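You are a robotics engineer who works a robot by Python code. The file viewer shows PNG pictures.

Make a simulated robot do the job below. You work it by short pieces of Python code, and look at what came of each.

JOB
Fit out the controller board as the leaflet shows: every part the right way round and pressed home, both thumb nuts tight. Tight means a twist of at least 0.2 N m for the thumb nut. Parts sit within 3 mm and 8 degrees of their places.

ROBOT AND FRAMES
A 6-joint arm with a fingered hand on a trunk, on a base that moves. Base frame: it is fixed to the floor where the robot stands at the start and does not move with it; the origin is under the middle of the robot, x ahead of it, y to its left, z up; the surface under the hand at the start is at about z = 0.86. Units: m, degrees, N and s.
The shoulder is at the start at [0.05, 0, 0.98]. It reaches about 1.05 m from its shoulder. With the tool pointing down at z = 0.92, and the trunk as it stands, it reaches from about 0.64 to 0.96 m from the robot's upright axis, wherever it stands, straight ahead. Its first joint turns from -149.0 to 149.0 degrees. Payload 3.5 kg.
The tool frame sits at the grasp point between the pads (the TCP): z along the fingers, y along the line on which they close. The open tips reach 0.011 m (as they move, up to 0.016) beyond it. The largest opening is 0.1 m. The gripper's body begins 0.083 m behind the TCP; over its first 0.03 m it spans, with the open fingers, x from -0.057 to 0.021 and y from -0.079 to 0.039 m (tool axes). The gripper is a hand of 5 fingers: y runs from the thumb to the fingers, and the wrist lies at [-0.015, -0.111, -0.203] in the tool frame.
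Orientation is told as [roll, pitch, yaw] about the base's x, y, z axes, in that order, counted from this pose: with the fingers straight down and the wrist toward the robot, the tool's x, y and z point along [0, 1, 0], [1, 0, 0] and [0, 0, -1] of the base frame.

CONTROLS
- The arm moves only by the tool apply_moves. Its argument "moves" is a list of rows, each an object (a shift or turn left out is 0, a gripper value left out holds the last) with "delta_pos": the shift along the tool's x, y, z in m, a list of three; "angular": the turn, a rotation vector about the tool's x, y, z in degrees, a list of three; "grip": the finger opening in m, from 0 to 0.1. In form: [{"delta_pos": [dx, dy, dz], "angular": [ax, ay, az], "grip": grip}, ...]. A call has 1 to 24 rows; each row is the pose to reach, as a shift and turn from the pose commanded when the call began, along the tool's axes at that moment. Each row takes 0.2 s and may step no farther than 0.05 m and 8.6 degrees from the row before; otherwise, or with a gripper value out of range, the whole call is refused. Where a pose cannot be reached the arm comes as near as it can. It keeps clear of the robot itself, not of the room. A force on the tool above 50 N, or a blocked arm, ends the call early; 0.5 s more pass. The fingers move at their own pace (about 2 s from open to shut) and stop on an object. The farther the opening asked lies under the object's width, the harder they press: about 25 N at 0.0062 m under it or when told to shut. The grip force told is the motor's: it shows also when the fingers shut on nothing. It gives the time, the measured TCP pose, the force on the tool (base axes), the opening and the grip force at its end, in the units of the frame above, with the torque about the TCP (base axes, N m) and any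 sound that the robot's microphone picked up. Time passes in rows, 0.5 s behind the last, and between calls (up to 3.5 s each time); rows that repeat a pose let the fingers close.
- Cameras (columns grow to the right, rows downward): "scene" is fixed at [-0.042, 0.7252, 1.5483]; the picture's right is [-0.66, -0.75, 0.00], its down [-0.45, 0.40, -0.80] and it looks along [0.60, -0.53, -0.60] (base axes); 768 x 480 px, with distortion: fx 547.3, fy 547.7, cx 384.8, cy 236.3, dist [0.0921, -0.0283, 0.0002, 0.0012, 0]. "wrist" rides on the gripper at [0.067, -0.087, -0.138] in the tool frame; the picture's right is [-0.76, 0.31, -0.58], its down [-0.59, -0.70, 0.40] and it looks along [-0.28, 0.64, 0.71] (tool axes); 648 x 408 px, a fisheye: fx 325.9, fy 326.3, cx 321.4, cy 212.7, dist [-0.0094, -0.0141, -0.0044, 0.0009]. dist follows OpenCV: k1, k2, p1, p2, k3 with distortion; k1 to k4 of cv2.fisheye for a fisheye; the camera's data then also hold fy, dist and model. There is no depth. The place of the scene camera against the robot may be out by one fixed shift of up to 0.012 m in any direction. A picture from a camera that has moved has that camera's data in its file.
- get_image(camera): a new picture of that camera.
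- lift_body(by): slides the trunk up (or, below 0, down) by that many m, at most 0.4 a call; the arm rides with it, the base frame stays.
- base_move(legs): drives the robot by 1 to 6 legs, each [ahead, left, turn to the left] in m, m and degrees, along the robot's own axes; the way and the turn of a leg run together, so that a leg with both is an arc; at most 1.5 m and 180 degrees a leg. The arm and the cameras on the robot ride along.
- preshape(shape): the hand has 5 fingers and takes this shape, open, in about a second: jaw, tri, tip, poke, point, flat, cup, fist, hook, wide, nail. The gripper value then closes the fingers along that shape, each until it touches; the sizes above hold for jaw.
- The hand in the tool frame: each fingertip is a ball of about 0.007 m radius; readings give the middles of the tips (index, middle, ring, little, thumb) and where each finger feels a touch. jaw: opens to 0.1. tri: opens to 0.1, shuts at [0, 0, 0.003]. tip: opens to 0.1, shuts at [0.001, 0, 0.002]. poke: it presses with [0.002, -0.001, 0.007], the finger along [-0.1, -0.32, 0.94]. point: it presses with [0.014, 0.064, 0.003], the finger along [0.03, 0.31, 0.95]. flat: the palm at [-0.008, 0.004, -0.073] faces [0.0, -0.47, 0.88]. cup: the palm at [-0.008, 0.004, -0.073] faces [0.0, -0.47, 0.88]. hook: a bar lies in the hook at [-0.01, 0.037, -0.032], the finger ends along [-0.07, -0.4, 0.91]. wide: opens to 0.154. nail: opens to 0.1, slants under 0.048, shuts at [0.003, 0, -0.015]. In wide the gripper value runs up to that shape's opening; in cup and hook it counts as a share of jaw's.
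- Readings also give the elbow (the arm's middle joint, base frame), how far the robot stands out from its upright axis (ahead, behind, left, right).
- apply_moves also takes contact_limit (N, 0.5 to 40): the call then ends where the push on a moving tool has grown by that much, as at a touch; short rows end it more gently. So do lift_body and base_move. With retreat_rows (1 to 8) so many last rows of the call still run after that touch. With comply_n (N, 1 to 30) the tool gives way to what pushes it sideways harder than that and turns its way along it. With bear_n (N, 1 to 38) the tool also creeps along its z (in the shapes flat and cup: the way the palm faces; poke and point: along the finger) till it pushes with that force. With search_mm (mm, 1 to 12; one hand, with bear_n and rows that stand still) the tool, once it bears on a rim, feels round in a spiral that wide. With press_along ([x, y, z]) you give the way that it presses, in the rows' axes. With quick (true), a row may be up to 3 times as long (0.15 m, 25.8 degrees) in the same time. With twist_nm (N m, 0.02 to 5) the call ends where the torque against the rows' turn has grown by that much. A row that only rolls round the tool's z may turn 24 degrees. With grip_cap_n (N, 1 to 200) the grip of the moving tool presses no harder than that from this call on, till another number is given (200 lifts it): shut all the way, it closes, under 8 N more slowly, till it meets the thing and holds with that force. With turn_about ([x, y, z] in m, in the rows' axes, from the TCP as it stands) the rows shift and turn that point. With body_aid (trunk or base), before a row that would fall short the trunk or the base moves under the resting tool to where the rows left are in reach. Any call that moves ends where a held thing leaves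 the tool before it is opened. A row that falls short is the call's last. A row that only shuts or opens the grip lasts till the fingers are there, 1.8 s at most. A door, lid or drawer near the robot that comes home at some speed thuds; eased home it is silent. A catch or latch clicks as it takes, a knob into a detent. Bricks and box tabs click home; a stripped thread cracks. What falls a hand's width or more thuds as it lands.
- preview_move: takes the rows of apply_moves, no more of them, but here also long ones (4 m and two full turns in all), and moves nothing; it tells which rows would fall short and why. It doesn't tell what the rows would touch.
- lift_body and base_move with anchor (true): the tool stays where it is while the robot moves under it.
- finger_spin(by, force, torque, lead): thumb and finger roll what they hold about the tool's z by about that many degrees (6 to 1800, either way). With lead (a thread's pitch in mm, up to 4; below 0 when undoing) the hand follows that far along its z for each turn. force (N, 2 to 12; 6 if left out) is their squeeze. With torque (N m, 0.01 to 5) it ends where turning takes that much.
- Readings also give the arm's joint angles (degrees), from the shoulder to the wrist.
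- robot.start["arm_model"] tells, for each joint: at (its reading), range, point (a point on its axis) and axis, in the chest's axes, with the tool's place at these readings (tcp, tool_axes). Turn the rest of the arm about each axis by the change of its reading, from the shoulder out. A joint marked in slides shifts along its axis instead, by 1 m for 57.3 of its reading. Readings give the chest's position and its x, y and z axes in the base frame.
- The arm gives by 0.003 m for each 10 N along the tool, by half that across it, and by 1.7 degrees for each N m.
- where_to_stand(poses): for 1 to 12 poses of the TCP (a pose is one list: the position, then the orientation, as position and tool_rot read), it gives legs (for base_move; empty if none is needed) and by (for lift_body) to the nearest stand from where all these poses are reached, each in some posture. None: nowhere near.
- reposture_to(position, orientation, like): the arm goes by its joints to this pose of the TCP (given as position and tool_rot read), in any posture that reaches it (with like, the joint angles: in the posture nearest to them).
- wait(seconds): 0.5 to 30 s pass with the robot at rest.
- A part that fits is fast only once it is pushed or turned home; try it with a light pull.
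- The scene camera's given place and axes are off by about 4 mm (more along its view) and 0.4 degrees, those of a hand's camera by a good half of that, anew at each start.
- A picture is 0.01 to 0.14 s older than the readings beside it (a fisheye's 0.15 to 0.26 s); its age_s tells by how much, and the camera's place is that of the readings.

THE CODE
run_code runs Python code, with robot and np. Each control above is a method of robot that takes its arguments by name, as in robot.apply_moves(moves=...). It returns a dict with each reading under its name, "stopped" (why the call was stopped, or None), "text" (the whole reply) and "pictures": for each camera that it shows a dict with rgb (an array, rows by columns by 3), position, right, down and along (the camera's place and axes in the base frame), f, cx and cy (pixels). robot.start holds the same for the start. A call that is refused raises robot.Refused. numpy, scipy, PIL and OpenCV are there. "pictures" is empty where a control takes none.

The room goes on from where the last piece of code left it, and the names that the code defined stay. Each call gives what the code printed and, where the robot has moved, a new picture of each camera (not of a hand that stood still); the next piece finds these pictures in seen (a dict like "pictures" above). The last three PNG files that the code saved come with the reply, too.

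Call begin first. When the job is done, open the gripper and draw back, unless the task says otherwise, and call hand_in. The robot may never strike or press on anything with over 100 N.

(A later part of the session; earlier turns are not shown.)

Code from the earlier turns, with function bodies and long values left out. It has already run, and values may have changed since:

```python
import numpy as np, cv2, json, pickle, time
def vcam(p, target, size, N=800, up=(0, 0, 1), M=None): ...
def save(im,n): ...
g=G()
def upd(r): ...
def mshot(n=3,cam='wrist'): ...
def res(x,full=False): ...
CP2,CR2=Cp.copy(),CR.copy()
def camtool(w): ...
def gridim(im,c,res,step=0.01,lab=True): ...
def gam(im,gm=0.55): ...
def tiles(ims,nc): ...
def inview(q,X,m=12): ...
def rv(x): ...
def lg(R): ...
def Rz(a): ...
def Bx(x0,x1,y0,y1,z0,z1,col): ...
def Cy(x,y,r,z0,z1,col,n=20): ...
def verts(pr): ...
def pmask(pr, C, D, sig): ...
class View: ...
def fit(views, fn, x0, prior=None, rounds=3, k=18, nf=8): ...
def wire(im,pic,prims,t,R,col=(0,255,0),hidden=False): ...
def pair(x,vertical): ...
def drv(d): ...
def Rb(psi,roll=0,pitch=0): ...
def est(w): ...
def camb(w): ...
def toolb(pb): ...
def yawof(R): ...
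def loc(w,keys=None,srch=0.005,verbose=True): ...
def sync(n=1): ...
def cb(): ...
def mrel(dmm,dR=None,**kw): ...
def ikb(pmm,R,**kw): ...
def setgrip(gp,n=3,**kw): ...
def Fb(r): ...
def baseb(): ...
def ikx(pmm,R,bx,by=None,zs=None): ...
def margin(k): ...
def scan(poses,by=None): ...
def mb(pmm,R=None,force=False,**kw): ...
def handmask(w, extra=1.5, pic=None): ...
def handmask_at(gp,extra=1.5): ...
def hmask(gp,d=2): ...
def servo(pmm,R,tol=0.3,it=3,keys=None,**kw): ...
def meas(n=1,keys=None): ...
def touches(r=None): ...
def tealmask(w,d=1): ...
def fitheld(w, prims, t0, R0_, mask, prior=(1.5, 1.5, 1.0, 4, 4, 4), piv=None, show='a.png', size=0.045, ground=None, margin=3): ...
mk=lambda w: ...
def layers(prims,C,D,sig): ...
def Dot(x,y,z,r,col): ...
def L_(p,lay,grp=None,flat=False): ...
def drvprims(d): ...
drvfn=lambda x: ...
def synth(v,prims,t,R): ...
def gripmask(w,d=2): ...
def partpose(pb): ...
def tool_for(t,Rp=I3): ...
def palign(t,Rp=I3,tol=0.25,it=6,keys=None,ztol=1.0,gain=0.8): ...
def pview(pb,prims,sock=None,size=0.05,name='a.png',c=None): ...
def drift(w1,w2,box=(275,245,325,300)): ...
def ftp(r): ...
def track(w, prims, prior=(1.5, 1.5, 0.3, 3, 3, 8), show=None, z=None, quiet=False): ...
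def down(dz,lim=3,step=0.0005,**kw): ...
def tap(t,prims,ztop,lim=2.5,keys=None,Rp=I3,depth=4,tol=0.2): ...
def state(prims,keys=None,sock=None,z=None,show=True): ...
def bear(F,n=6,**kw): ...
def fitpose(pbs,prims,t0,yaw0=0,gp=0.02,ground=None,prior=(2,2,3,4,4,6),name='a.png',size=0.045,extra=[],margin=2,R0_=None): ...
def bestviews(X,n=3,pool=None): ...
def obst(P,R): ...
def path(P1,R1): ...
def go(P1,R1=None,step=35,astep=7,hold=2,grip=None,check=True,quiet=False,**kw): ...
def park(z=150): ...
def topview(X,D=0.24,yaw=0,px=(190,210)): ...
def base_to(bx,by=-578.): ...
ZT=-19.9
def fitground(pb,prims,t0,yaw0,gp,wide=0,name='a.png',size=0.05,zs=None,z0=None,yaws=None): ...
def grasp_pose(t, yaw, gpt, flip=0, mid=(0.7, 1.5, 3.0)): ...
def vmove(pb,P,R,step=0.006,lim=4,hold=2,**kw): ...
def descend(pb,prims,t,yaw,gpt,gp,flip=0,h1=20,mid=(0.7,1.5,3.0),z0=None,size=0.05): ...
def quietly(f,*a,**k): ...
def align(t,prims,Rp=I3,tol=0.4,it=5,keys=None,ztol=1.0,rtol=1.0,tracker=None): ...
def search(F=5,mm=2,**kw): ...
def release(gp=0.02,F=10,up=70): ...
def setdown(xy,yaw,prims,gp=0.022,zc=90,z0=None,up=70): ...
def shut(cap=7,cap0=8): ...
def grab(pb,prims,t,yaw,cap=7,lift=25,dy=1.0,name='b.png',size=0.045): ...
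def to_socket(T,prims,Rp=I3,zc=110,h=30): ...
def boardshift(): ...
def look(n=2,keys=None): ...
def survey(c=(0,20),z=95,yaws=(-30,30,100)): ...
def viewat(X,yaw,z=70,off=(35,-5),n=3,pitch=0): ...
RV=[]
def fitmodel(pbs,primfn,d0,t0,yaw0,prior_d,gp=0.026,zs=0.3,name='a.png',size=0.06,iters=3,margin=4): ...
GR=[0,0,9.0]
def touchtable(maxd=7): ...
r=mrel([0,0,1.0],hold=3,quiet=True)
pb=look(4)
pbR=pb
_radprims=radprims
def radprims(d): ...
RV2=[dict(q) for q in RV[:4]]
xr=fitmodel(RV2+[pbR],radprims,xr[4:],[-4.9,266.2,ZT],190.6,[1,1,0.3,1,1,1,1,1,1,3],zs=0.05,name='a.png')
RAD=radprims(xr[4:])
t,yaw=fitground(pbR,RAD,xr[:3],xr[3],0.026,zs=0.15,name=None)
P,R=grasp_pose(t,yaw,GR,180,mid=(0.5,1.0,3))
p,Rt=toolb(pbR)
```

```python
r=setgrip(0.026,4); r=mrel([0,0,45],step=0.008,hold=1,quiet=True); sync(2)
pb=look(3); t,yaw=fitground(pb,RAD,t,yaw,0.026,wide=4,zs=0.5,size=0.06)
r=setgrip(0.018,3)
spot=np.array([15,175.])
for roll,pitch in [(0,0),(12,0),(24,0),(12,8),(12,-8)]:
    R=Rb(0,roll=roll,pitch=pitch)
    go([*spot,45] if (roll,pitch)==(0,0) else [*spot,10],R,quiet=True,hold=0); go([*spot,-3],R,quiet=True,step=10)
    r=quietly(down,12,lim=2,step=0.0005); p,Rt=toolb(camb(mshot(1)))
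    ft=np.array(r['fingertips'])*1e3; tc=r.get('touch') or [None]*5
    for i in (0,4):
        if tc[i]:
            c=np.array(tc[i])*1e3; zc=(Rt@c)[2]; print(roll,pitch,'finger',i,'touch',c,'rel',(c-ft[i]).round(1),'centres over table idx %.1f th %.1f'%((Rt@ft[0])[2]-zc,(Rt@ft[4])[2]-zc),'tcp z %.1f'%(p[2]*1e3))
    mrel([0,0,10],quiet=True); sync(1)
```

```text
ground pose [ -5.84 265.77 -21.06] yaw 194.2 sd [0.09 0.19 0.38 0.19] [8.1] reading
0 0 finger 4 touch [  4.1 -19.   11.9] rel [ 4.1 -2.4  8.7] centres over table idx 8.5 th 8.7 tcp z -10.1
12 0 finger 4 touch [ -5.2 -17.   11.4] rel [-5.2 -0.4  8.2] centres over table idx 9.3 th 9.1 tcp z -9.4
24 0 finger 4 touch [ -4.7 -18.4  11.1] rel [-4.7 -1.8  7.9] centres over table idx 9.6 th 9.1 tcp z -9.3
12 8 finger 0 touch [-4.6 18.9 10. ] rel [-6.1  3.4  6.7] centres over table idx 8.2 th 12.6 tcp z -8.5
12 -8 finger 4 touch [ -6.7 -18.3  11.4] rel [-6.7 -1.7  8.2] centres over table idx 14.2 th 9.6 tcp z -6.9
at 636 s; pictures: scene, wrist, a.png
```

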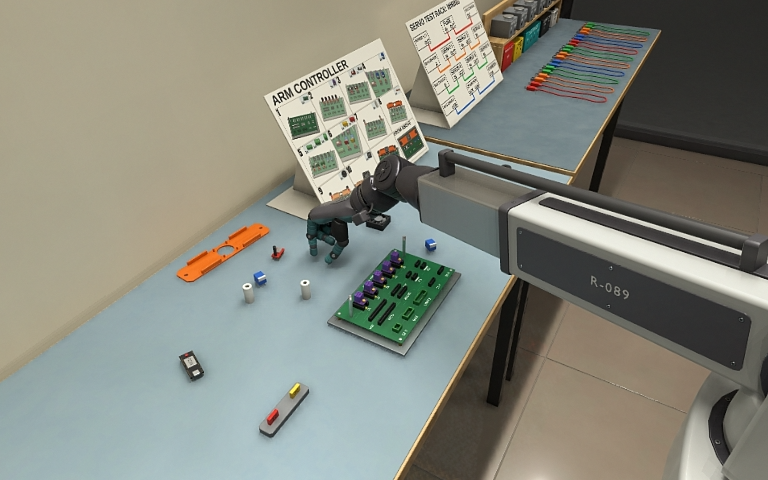

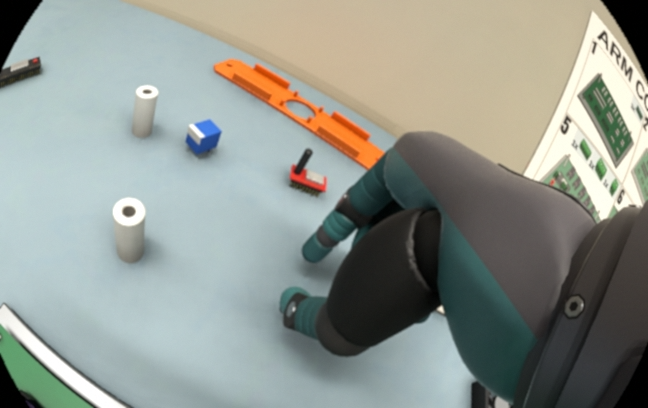

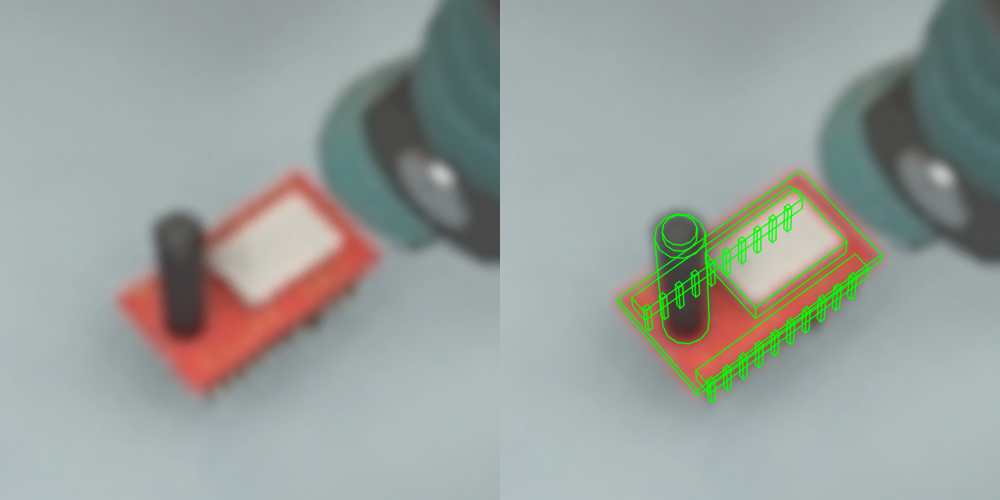

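```python
def grasp_pose(t,yaw,gpt,flip=0,mid=(0.7,1.5,3.0)):
    R=Rb(yaw+flip,pitch=g.pitch); return np.array(t)+Rz(yaw)@np.array(gpt,float)-R@np.array(mid),R
g.pitch=2.5; MR=(0.5,0.3,3)
P,R=grasp_pose(t,yaw,GR,180,mid=MR)
r=go([15,175,70],Rb(0),grip=0.026); r=go(P+[0,0,75],R); r=go(P+[0,0,50],R)
pb=look(3); t,yaw=fitground(pb,RAD,t,yaw,0.026,wide=2,name=None)
pb,t,yaw=descend(pb,RAD,t,yaw,[0,0,11],0.022,flip=180,h1=25,mid=MR,size=0.06)
r=down(6,lim=2.5,step=0.0004)
pb=look(3); t,yaw=fitground(pb,RAD,t,yaw,0.02,size=0.06)
P,R=grasp_pose(t,yaw,GR,180,mid=MR); p,Rt=toolb(pb); print((Rt.T@(P-p*1e3)).round(2),p*1e3)
```

```text
at [ 15.3 174.7  69.1] yaw -0.2 F [0.3, -1.0, -0.1] gf 0.1
at [ -5.7 263.6  65.7] yaw 14.3 F [0.4, 0.0, -0.6] gf 0.0
at [ -4.9 265.1  40.2] yaw 14.1 F [-0.2, 1.2, -1.1] gf 0.1
ground pose [ -5.62 266.28 -21.61] yaw 193.8 sd [0.1  0.26 0.52 0.18] [9.1] reading
ground pose [ -5.99 265.07 -20.23] yaw 193.5 sd [0.11 0.3  0.53 0.27] [7.1] reading
ground pose [ -6.06 267.3  -22.03] yaw 194.0 sd [0.1  0.25 0.37 0.25] [7.5] reading
left to go (tool axes) [-1.08  0.95  1.84] [0.1 0.2 0.2] t=645.0 idx [ 0.1 18.2  3.8] th [  0.  -18.9   2.9] gf 0.0 touch None F [0.2, 0.2, -1.0]
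stopped: stopped in row 15: the force on the tool changed by as much as was asked; the commanded po
t=648.6 idx [ 0.1 18.2  3.8] th [  0.  -18.9   2.9] gf 0.0 touch [[2.8, 22.2, 10.9], None] F [-0.6, -0.1, 2.3] Fb [-0.1 -0.6  2.3] []
ground pose [ -5.43 267.33 -22.09] yaw 193.6 sd [0.11 0.25 0.37 0.23] [8.7] reading
[-1.73  1.76  0.6 ] [ -6.166  265.1926  -9.4082]
at 649 s; pictures: scene, wrist, a.png
```

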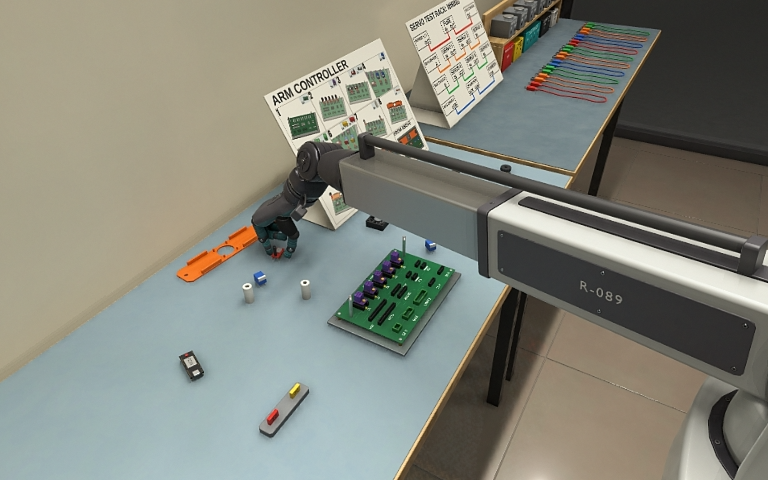

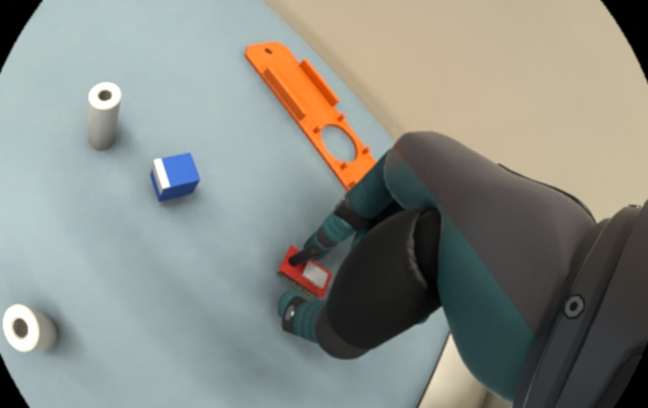

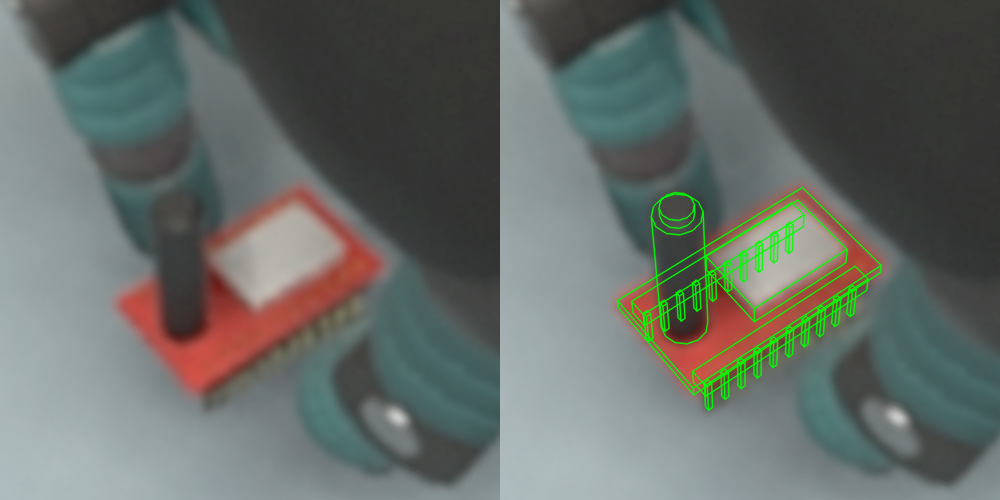

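```python
g.pitch=1.0
P,R=grasp_pose(t,yaw,GR,180,mid=MR); p,Rt=toolb(pb)
d=P-p*1e3; d[2]=2.0; r=mrel(d*[0.8,0.8,1],lg(R@Rt.T),hold=3,quiet=True)
r=bear(4,7)
pb=look(3); t,yaw=fitground(pb,RAD,t,yaw,0.02,size=0.06)
P,R=grasp_pose(t,yaw,GR,180,mid=MR); p,Rt=toolb(pb); print((Rt.T@(P-p*1e3)).round(2),p*1e3)
g.tH=Rt.T@(np.array(t)-p*1e3); g.RH=Rt.T@Rz(yaw); print(g.tH)
r=upd(robot.apply_moves(moves=[dict(grip=0.0)]*6,grip_cap_n=8,bear_n=4)); print(ftp(r)); sync(1)
r=upd(robot.wait(seconds=1)); print(ftp(r))
w=mshot(3); save(gam(vcam(camtool(w),[0,0,0.003],0.06,700,up=(0,0,-1))['rgb'],0.7),'b.png')
```

```text
bear 4 t=651.2 idx [ 0.1 18.2  3.8] th [  0.  -18.9   2.9] gf 0.1 touch [None, [3.6, -21.5, 12.2]] F [0.1, 0.0, 3.9] mean [-0.19, -0.08, 3.02] | []
ground pose [ -5.68 266.77 -22.  ] yaw 193.8 sd [0.09 0.23 0.33 0.21] [8.3] reading
[ 0.23 -0.08  0.35] [ -4.9282 266.793   -9.6454]
[ 0.6695  0.4141 12.3516]
t=653.3 idx [ 1.8 13.3  2.5] th [ -0.4 -12.3   2.9] gf 7.8 touch [[0.8, 8.7, 2.9], [2.3, -8.8, 6.0]] F [-0.7, 0.3, 3.7]
t=654.3 idx [ 1.8 13.3  2.5] th [ -0.4 -12.3   2.9] gf 7.8 touch [[0.1, 8.6, 3.7], [2.0, -8.9, 6.5]] F [-1.1, -0.6, 3.6]
at 654 s; pictures: scene, wrist, a.png, b.png
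```

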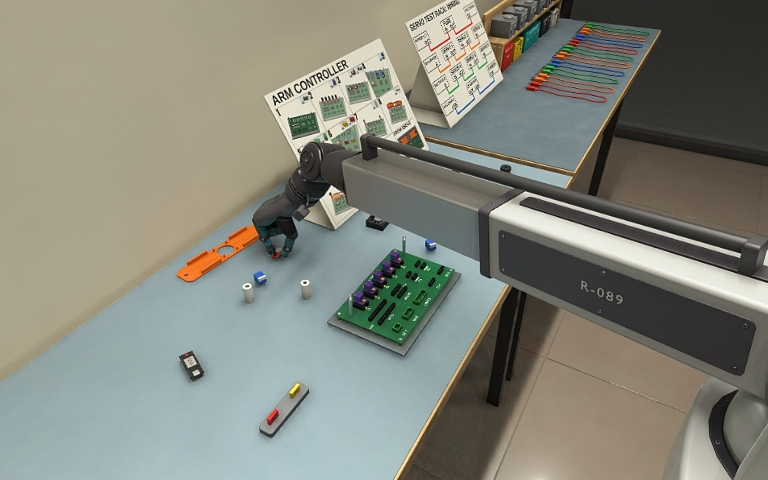

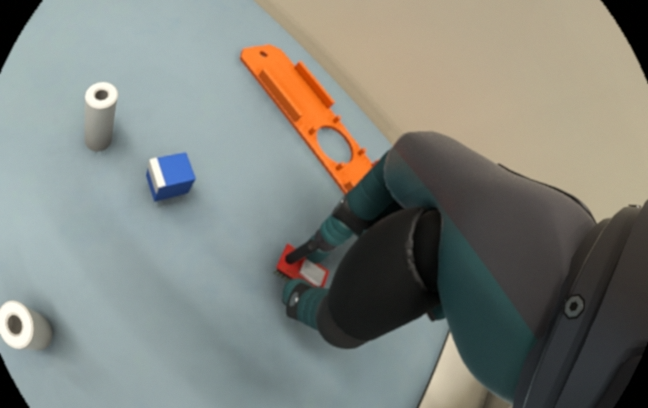

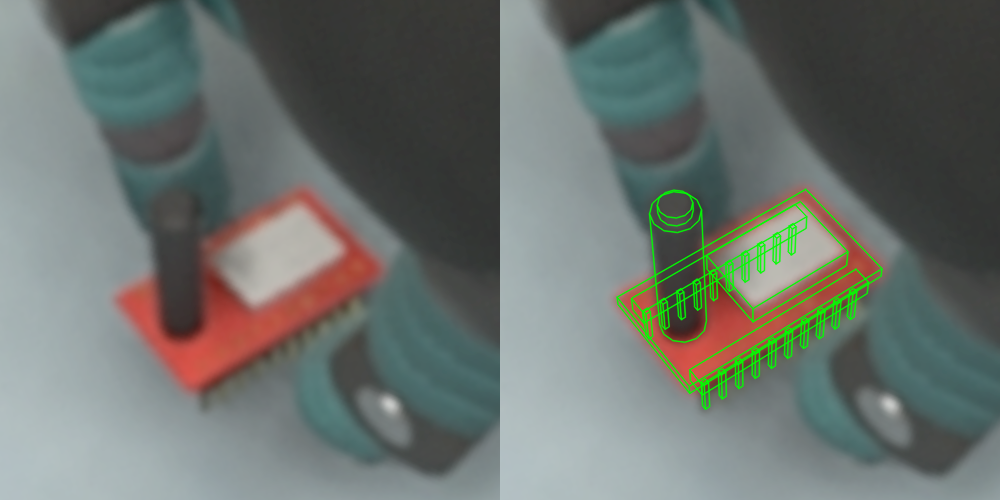

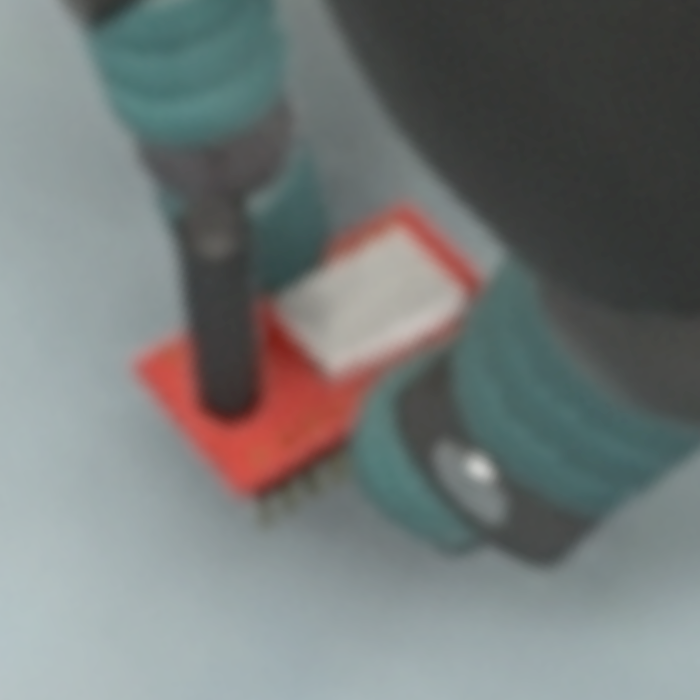

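```python
r=mrel([0,0,5],step=0.001,hold=1,quiet=True,grip_cap_n=7); print(ftp(r),r['stopped'])
g.zH=12.3
for i in range(3):
    r=upd(robot.wait(seconds=1.5)); print(ftp(r)); w=mshot(2); track(w,RAD,z=g.zH,show='b.png')
```

```text
t=656.0 idx [ 1.6 12.6  3.4] th [  0.1 -13.1   3.3] gf 6.8 touch [[1.1, 8.7, 3.6], [0.7, -8.1, 2.6]] F [0.1, 0.3, -0.2] None
t=657.5 idx [ 1.6 12.6  3.4] th [  2.  -13.    3.1] gf 7.6 touch [[1.6, 9.2, 2.8], [1.5, -6.9, 3.0]] F [0.5, 0.1, 0.0]
held dx [ 0.22  0.52  0.06  2.9   0.29 -0.36] sd [0.12 0.16 0.25 0.44 0.28 0.26] e [9.9] t [ 0.92  0.47 12.25] rot vs nominal [ -0.   -2.7 179.6]
t=659.0 idx [ 1.6 12.6  3.4] th [  2.  -13.    3.1] gf 7.3 touch [[0.4, 9.0, 2.8], [1.3, -7.4, 3.2]] F [-0.4, 0.1, 0.4]
held dx [0.01 0.1  0.07 0.07 0.05 0.2 ] sd [0.11 0.16 0.25 0.46 0.28 0.27] e [10.4] t [ 0.94  0.56 12.37] rot vs nominal [  0.1  -2.8 179.8]
t=660.5 idx [ 1.6 12.6  3.4] th [  2.  -13.    3.1] gf 7.5 touch [[1.3, 8.5, 2.7], [0.3, -6.6, 3.0]] F [0.1, -0.6, 0.2]
held dx [ 0.   -0.    0.08  0.05 -0.05  0.04] sd [0.11 0.16 0.24 0.44 0.24 0.26] e [10.3] t [ 0.94  0.55 12.38] rot vs nominal [ -0.   -2.9 179.8]
at 661 s; pictures: scene, wrist, b.png
```

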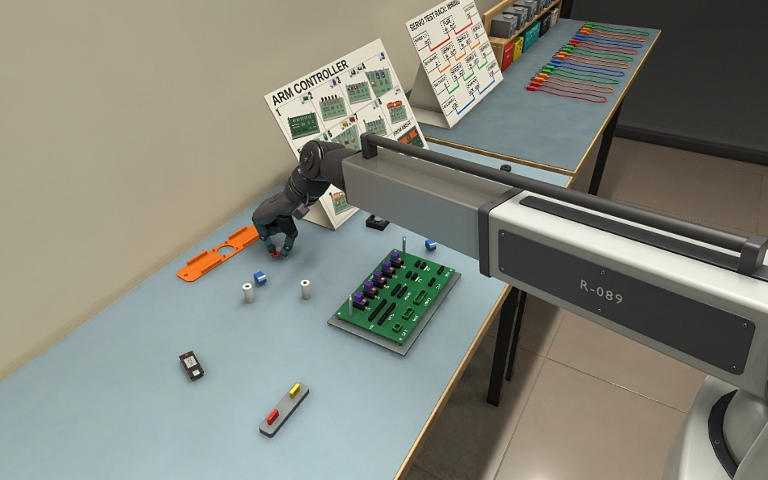

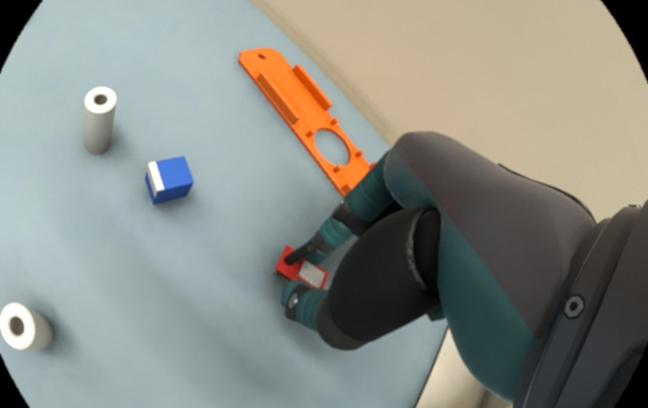

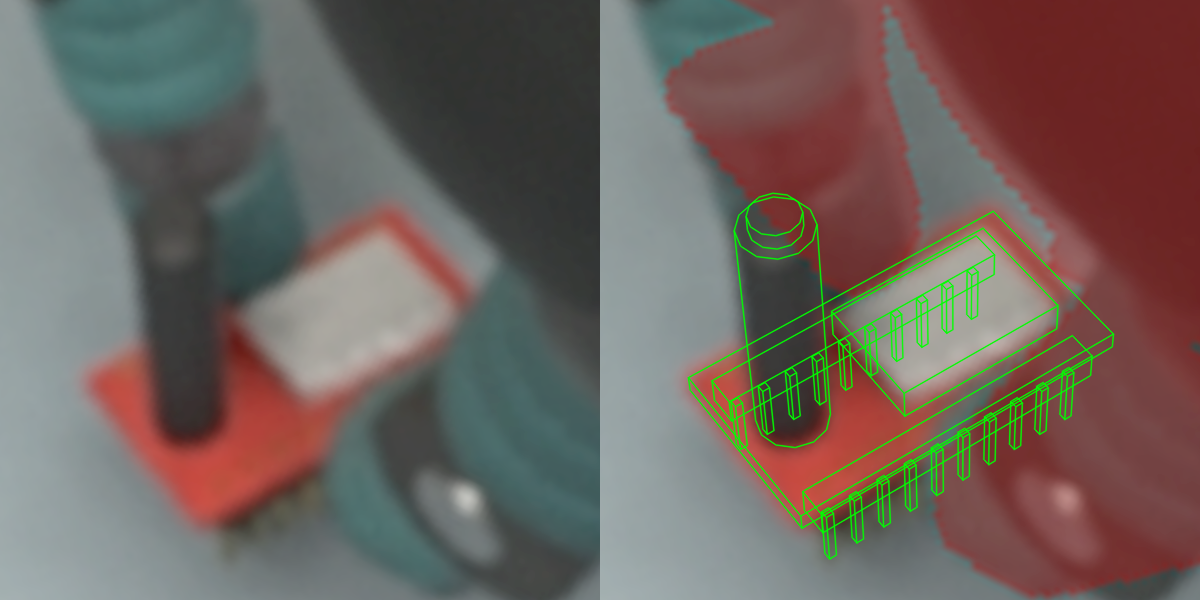

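```python
setdown([10,160],-100,RAD,gp=0.026,zc=15,up=60)
t,yaw=np.array([10,160,ZT]),-100
P,R=grasp_pose(t,yaw,GR,0,mid=MR); print(ikb(P,R),obst(P,R))
r=mrel([0,0,30],quiet=True)
r=go(P+[0,0,95],R); r=go(P+[0,0,55],R)
pb=look(3); t,yaw=fitground(pb,RAD,t,yaw,0.026,wide=4,size=0.06)
```

```text
at [ 10.2 159.4  10.8] yaw 79.5 F [0.0, 0.4, -0.2] gf 7.0
held dx [-0.07 -0.79  0.02  5.52  1.64  2.68] sd [0.11 0.18 0.27 0.52 0.3  0.39] e [23.5] t [ 1.24 -1.11 12.08] rot vs nominal [  -2.6   11.4 -177.1]
stopped: stopped in row 5: the force on the tool changed by as much as was asked; the commanded pos
t=667.3 idx [ 1.6 12.6  3.4] th [  0.2 -13.6   3. ] gf 6.6 touch [[0.7, 7.9, 2.8], [1.1, -9.1, 3.9]] F [-0.1, 0.4, 1.4] Fb [-0.4  0.   1.4] []
set at [ 10.4 159.8 -18.2]
{'yaw': -7.8, 'el': -9.6, 'L': 0.708, 'bend': 83.4, 'ok': True} 157.19872888408122
Traceback (most recent call last):
  File "code82", line 6, in <module>
    r=go(P+[0,0,95],R); r=go(P+[0,0,55],R)
RuntimeError: obstacle -56
at 672 s; pictures: scene, wrist
```

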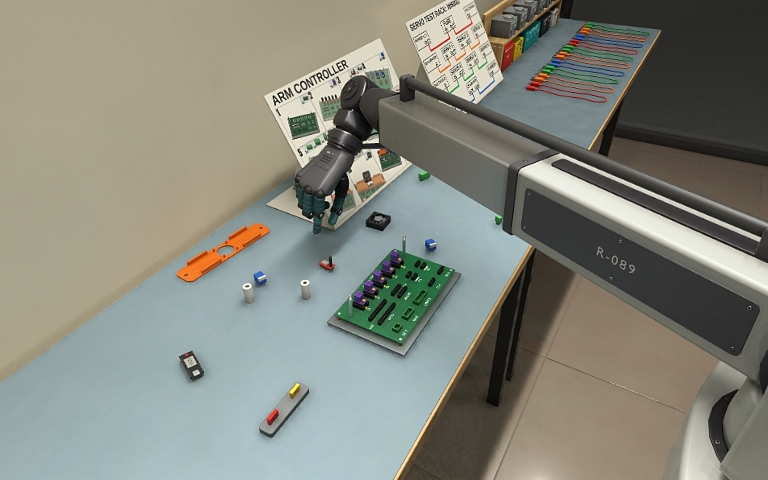

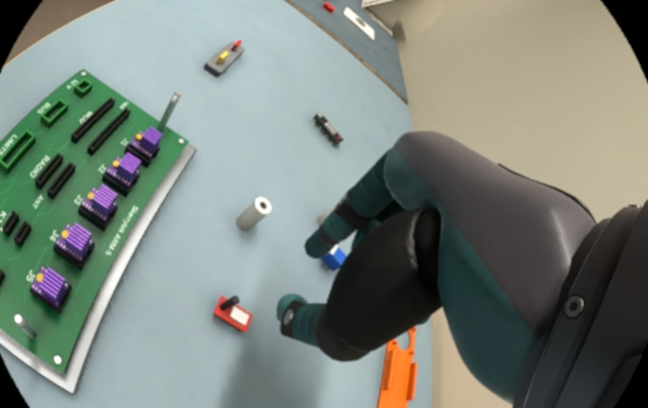

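```python
r=go([0,130,100],Rb(35),hold=0); r=go([0,130,100],Rb(-10),hold=0); r=go([0,140,100],Rb(-55),hold=0)
r=go(P+[0,0,95],R); r=go(P+[0,0,55],R)
pb=look(3); t,yaw=fitground(pb,RAD,t,yaw,0.026,wide=4,size=0.06,name=None)
def edgegrab(pb,prims,t,yaw,gp,flip=0,size=0.06,gx=0):
    pb,t,yaw=descend(pb,prims,t,yaw,[gx,0,11.5],gp,flip=flip,h1=25,mid=MR,size=size)
    P,R=grasp_pose(t,yaw,[gx,0,11.5],flip,mid=MR); p,Rt=toolb(pb); d=P-p*1e3; d[2]=0
    if abs(d).max()>0.6: mrel(d*0.8,hold=3,quiet=True)
    r=bear(4,9)
    pb=look(3); t,yaw=fitground(pb,prims,t,yaw,gp,size=size)
    p,Rt=toolb(pb); g.tH=Rt.T@(np.array(t)-p*1e3); g.RH=Rt.T@Rz(yaw); print('in tool',g.tH.round(2),g.r.get('touch'))
    return pb,t,yaw
def edgeclose(prims,z=12.3,cap=7,tracker=None):
    r=upd(robot.apply_moves(moves=[dict(grip=0.0)]*6,grip_cap_n=8,bear_n=4)); print(ftp(r)); sync(1)
    r=upd(robot.wait(seconds=1)); print(ftp(r)); assert r['grasp_force']>5
    r=mrel([0,0,5],step=0.001,hold=1,quiet=True,grip_cap_n=cap); print(ftp(r),r['stopped']); g.zH=z
    r=upd(robot.wait(seconds=1.5)); print(ftp(r)); w=mshot(3); track(w,prims,z=g.zH,show='b.png')
pb,t,yaw=edgegrab(pb,RAD,t,yaw,0.022)
```

```text
at [ -1.6 129.5  99.1] yaw 34.8 F [-0.3, 0.5, 0.4] gf 0.0
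at [ -0.6 128.1  99.2] yaw -10.3 F [0.2, 0.6, 0.4] gf 0.0
at [ -1.4 140.   99. ] yaw -55.3 F [-0.4, 0.7, 0.3] gf 0.1
at [  6.8 158.8  87.8] yaw -100.1 F [-0.3, 0.2, 0.0] gf 0.0
at [  8.5 158.   46.1] yaw -100.0 F [0.6, -0.6, 0.2] gf 0.0
ground pose [  9.16 160.3  -20.81] yaw -96.2 sd [0.22 0.23 0.55 0.24] [8.] reading
ground pose [  9.15 161.02 -19.8 ] yaw -96.2 sd [0.22 0.23 0.46 0.28] [6.9] reading
ground pose [  9.13 160.16 -21.17] yaw -96.2 sd [0.26 0.23 0.5  0.33] [7.6] reading
left to go (tool axes) [0.03 0.47 0.65] [-0.2  0.1  0.1] t=684.7 idx [ 0.2 18.6  3.3] th [ -0.5 -19.6   2.8] gf 0.1 touch None F [0.4, 0.3, 1.1]
bear 4 t=686.7 idx [ 0.2 18.6  3.3] th [ -0.5 -19.6   2.8] gf 0.1 touch [None, [4.0, -20.8, 11.4]] F [1.5, -0.4, 2.8] mean [0.35, 0.38, 2.82] | []
ground pose [  8.75 159.79 -20.83] yaw -96.7 sd [0.28 0.26 0.51 0.33] [6.6] reading
in tool [ 0.2   1.25 11.65] [None, None, None, None, [0.004, -0.0208, 0.0114]]
at 687 s; pictures: scene, wrist, a.png
```

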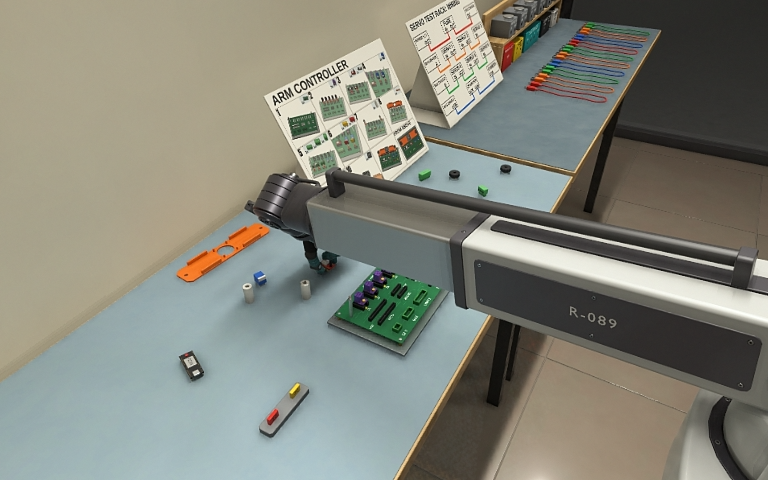

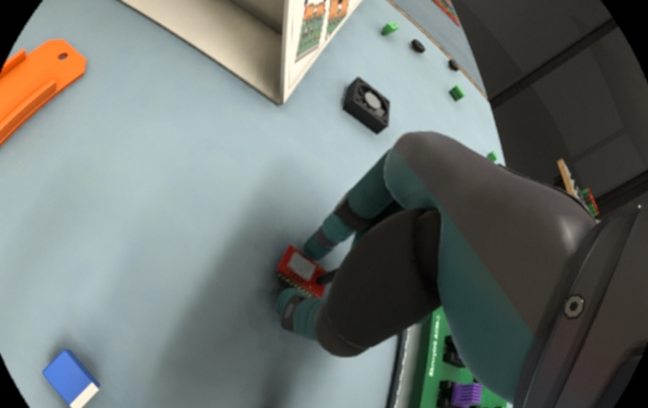

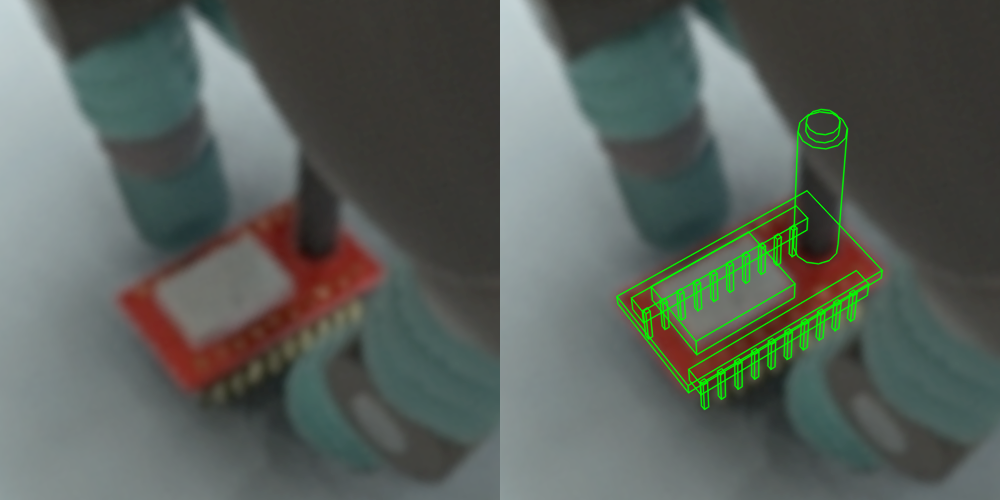

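```python
g.tH=g.tH+np.array([-0.25,0.3,0.6])
edgeclose(RAD); print(g.r.get('touch'))
```

```text
t=688.8 idx [ 1.3 12.5  3.1] th [ -1.  -13.2   3.5] gf 7.9 touch [[0.6, 8.6, 2.7], [0.9, -9.4, 4.9]] F [-0.6, 0.5, 2.9]
t=689.8 idx [ 0.5 14.3  3. ] th [ -1.  -11.9   2.6] gf 8.8 touch [[0.4, 8.5, 3.3], [1.2, -8.4, 5.9]] F [-0.6, -0.4, 2.2]
t=691.2 idx [ 0.5 14.3  3. ] th [ -1.  -11.9   2.6] gf 7.2 touch [[1.1, 8.6, 1.3], [-0.2, -6.9, 2.8]] F [0.8, 0.7, -0.5] None
t=692.7 idx [ 0.5 14.3  3. ] th [ -1.  -11.9   2.6] gf 6.9 touch [[1.0, 8.7, 3.2], [0.1, -6.7, 3.0]] F [0.1, -0.3, 0.4]
held dx [ 0.09  0.05  0.13  2.27  3.64 -0.5 ] sd [0.13 0.18 0.27 0.48 0.57 0.43] e [9.8] t [ 0.56  1.3  12.43] rot vs nominal [ 1.   3.7 -3.7]
[[0.001, 0.0087, 0.0032], None, None, None, [0.0001, -0.0067, 0.003]]
at 693 s; pictures: scene, wrist, b.png
```

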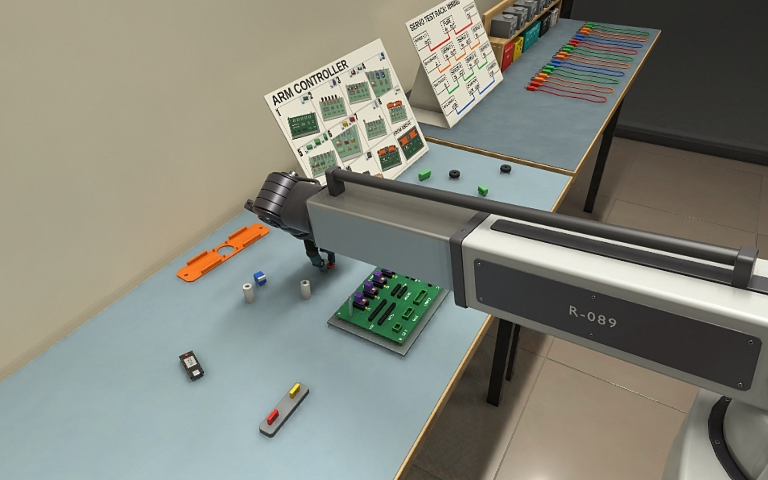

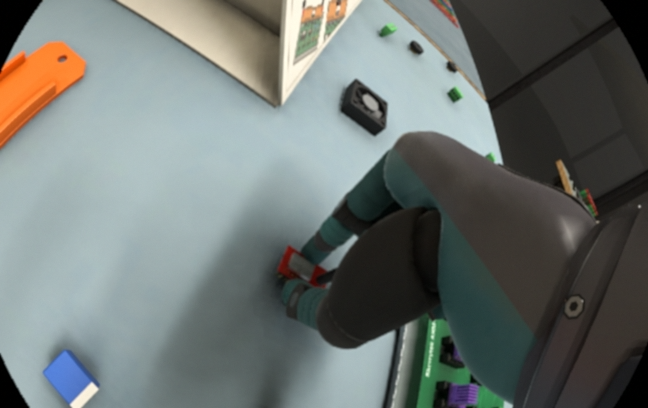

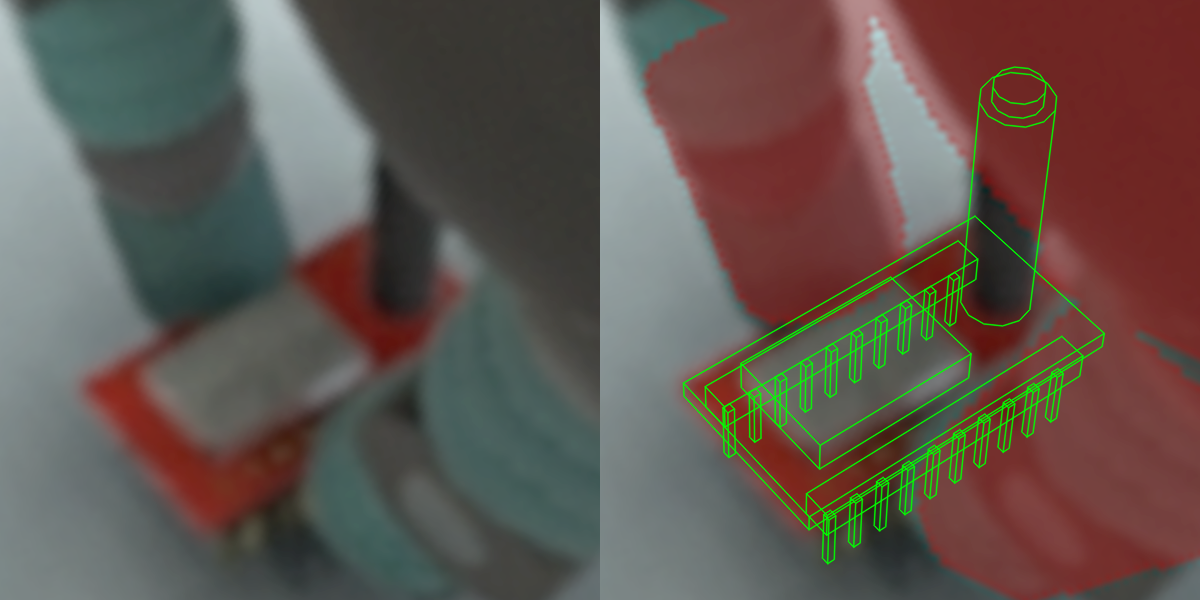

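```python
def track(w,prims,prior=(1.5,1.5,0.3,3,3,8),show=None,z=None,size=0.045,anchor=True):
    ct=camtool(w); mask=gripmask(w); piv=np.array([0.8,1.5,3.])
    t0=g.tH.copy(); R0_=g.RH.copy()
    if z is not None: t0=t0+(t0-CP2*1e3)/(t0-CP2*1e3)[2]*(z-t0[2])
    def fn(x):
        Rr=rv(x[3:]); return prims,(piv+Rr@(t0-piv)+x[:3])*1e-3,Rr@R0_
    if getattr(g,'rollsd',None):
        up=R0_[:,2]; roll=np.degrees(np.arctan2(-up[0],-up[2])); _,t0_,R0_=fn(np.array([0,0,0,0,g.roll0-roll,0])); t0=t0_*1e3
        prior=list(prior); prior[4]=g.rollsd
    v=View(ct,*fn(np.zeros(6)),margin=5,mask=mask); c=[]
    for yaw in (-8,-4,0,4,8):
        for dx in (-1.5,0,1.5):
            for dy in (-1.5,0,1.5):
                x=np.array([dx,dy,0,0,0,yaw],float); r=v.res(*fn(x)); c.append((r@r*(1+0.01*np.abs(x/[1.5,1.5,1,1,1,4]).sum()),x))
    x=min(c,key=lambda a:a[0])[1]; _,t1,R1=fn(x)
    g.tH,g.RH=fitheld(w,prims,t1*1e3,R1,mask,prior=prior,show=show,piv=piv,size=size)
g.rollsd=0.5; g.roll0=0
r=mrel([0,0,25],step=0.008,quiet=True); r=mrel([0,0,45],step=0.015,quiet=True)
r=go([30,125,65],Rb(-50),hold=0,step=25); r=go([40,115,65],Rb(0),step=25)
w=base_to(-330,-578) if False else None
pb=look(3); track(pb,RAD,z=g.zH,show='a.png',size=0.055); print(ftp(g.r))
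```

```text
at [ 29.7 124.8  64.5] yaw -50.0 F [0.3, -0.3, -0.3] gf 7.1
at [ 40.2 116.1  64.5] yaw 0.1 F [0.3, -0.2, 0.1] gf 7.1
held dx [ 0.09  0.36  0.15 -2.28  0.81 -2.67] sd [0.11 0.15 0.24 0.29 0.29 0.22] e [9.7] t [ 0.17  0.44 12.49] rot vs nominal [-1.2  0.9 -2.3]
t=699.2 idx [ 0.6 13.2  2.5] th [  0.4 -13.6   3.3] gf 7.1 touch [[1.3, 7.9, 3.1], [0.6, -8.3, 3.0]] F [0.3, -0.2, 0.1]
at 699 s; pictures: scene, wrist, a.png
```

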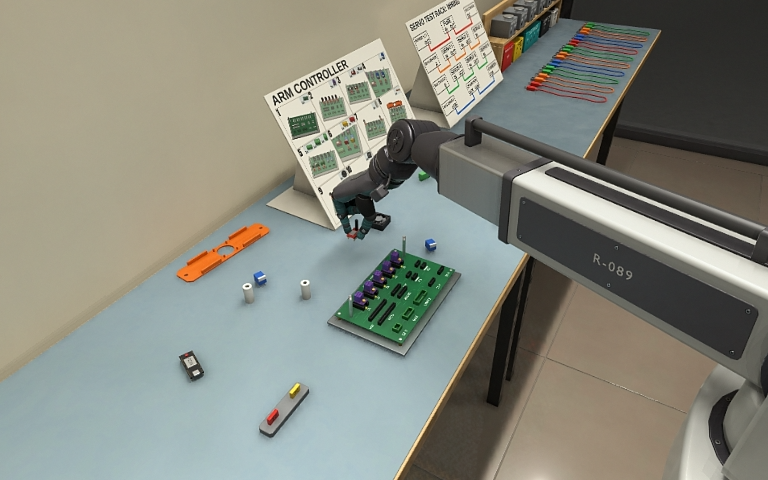

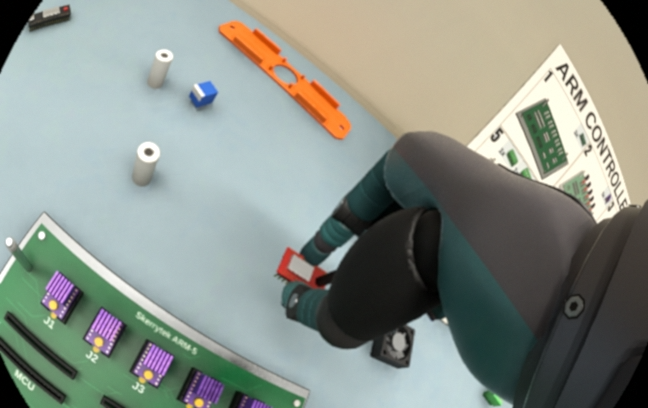

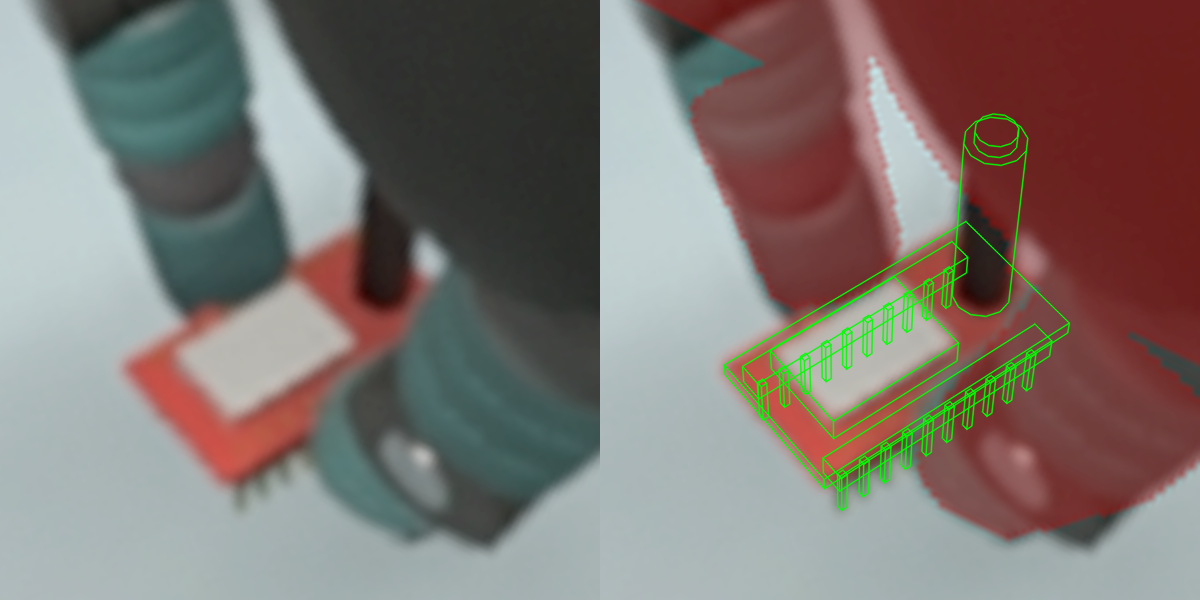

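```python
w=base_to(-340,-578)
T=[-2.2,-3.9,10.5]
to_socket(T,RAD,zc=70,h=25)
pb=align([T[0],T[1],18],RAD,it=1)
pb=align(T,RAD); print(g.r.get('touch'))
pview(pb,RAD,pair([-2.2,-3.9,28.6,5.5,12.8,8.5],0),size=0.06)
```

```text
base [-341. -577.] [-0.1717, 0.3728, 18.6] tool [-103.5  115.8   63.1]
at [-4.6 -5.2 48.6] yaw -2.3 F [0.7, 0.1, -0.3] gf 6.9
 part err [  0.88   1.9  -18.76] [0.9 0.3 1.7] | in hand [ 0.3  0.3 12.6] [-0.2  0.5 -0.6]
 part err [-0.19 -0.47 -0.11] [ 0.8 -0.1  0. ] | in hand [ 0.3  0.2 12.6] [ 0.7  0.6 -0.6]
 part err [-0.19 -0.44 -7.62] [ 0.9 -0.1  0.1] | in hand [ 0.2  0.2 12.6] [ 0.8  0.6 -0.6]
 part err [0.22 0.16 0.77] [ 0.1 -0.2  0.2] | in hand [ 0.2  0.4 12.7] [ 0.   0.7 -0.5]
[[0.0008, 0.0089, 0.0035], None, None, None, [0.0016, -0.0077, 0.003]]
at 706 s; pictures: scene, wrist, a.png
```

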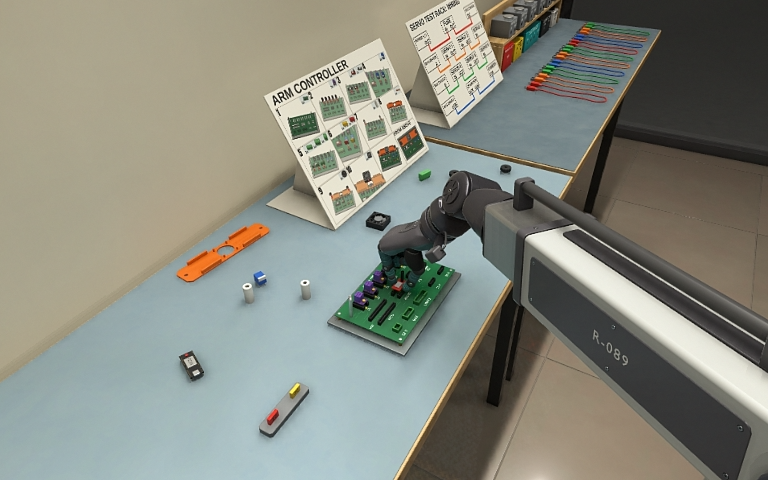

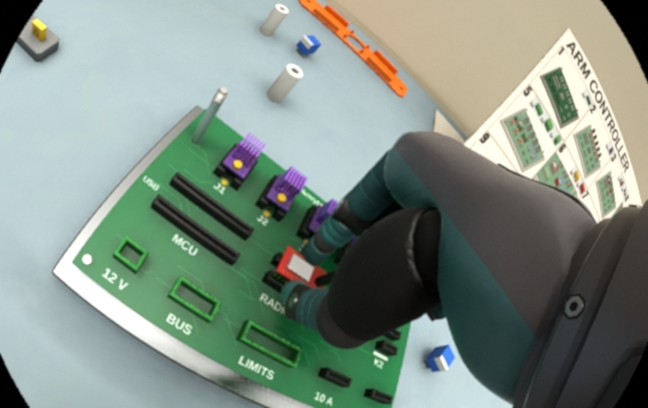

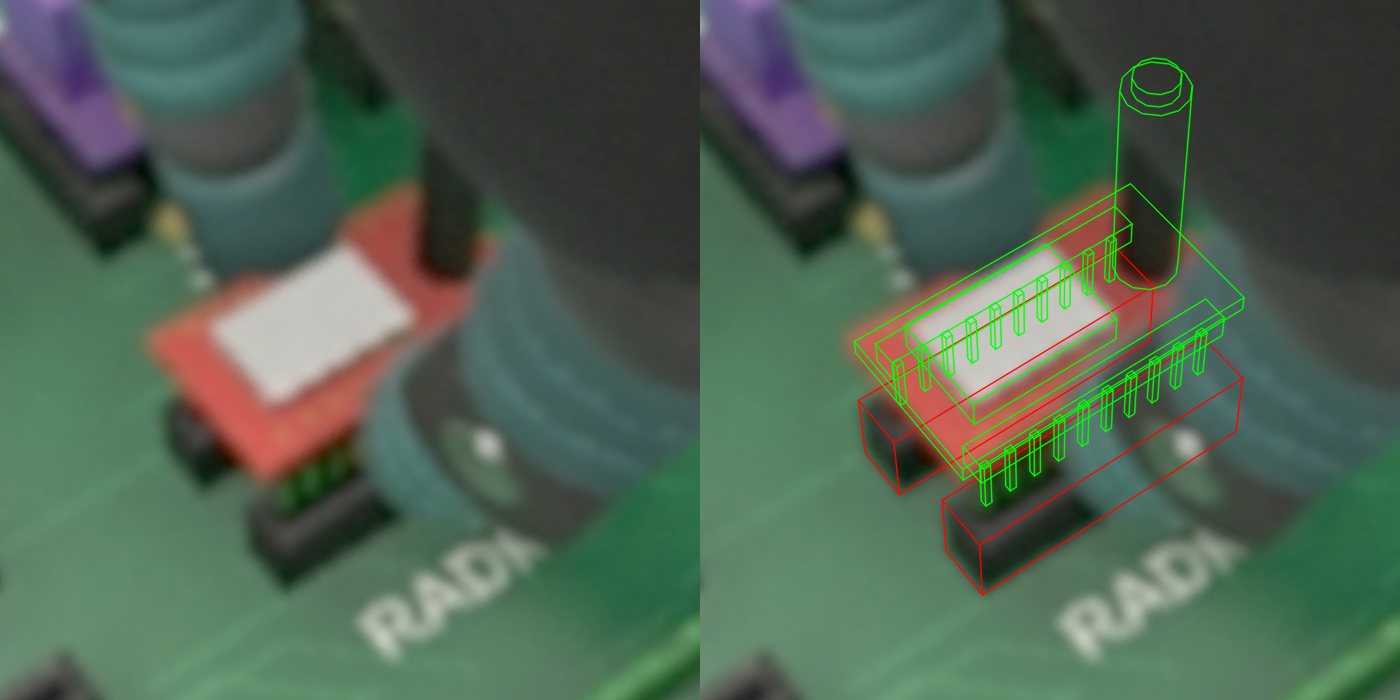

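```python
ok=search(4); pb=state(RAD,sock=pair([-2.2,-3.9,28.6,5.5,12.8,8.5],0)); print(g.r.get('touch'))
```

```text
bear 4 t=724.1 idx [ 0.6 13.2  2.5] th [  1.4 -10.6   1.5] gf 6.9 touch [[0.9, 9.2, 1.2], [0.4, -6.4, 1.0]] F [0.2, 1.0, 2.1] mean [0.67, 0.0, 2.61] | ['the tool went since the first touch: [-0.0005, -0.0009, -0.0035]']
tool [-2.87 -6.01 14.59] rigid [-3.   -5.64  1.9 ]
held dx [-0.31 -0.23  0.1  18.91  1.17  4.29] sd [0.17 0.27 0.44 0.52 0.4  0.45] e [28.6] t [ 1.97 -4.33 11.37] rot vs nominal [19.  -0.1 11.7]
refit [ -4.8  -10.33   3.21] [-19.   -0.4 -12.5]
[[0.0009, 0.0092, 0.0012], None, None, None, [0.0004, -0.0064, 0.001]]
at 724 s; pictures: scene, wrist, a.png
```

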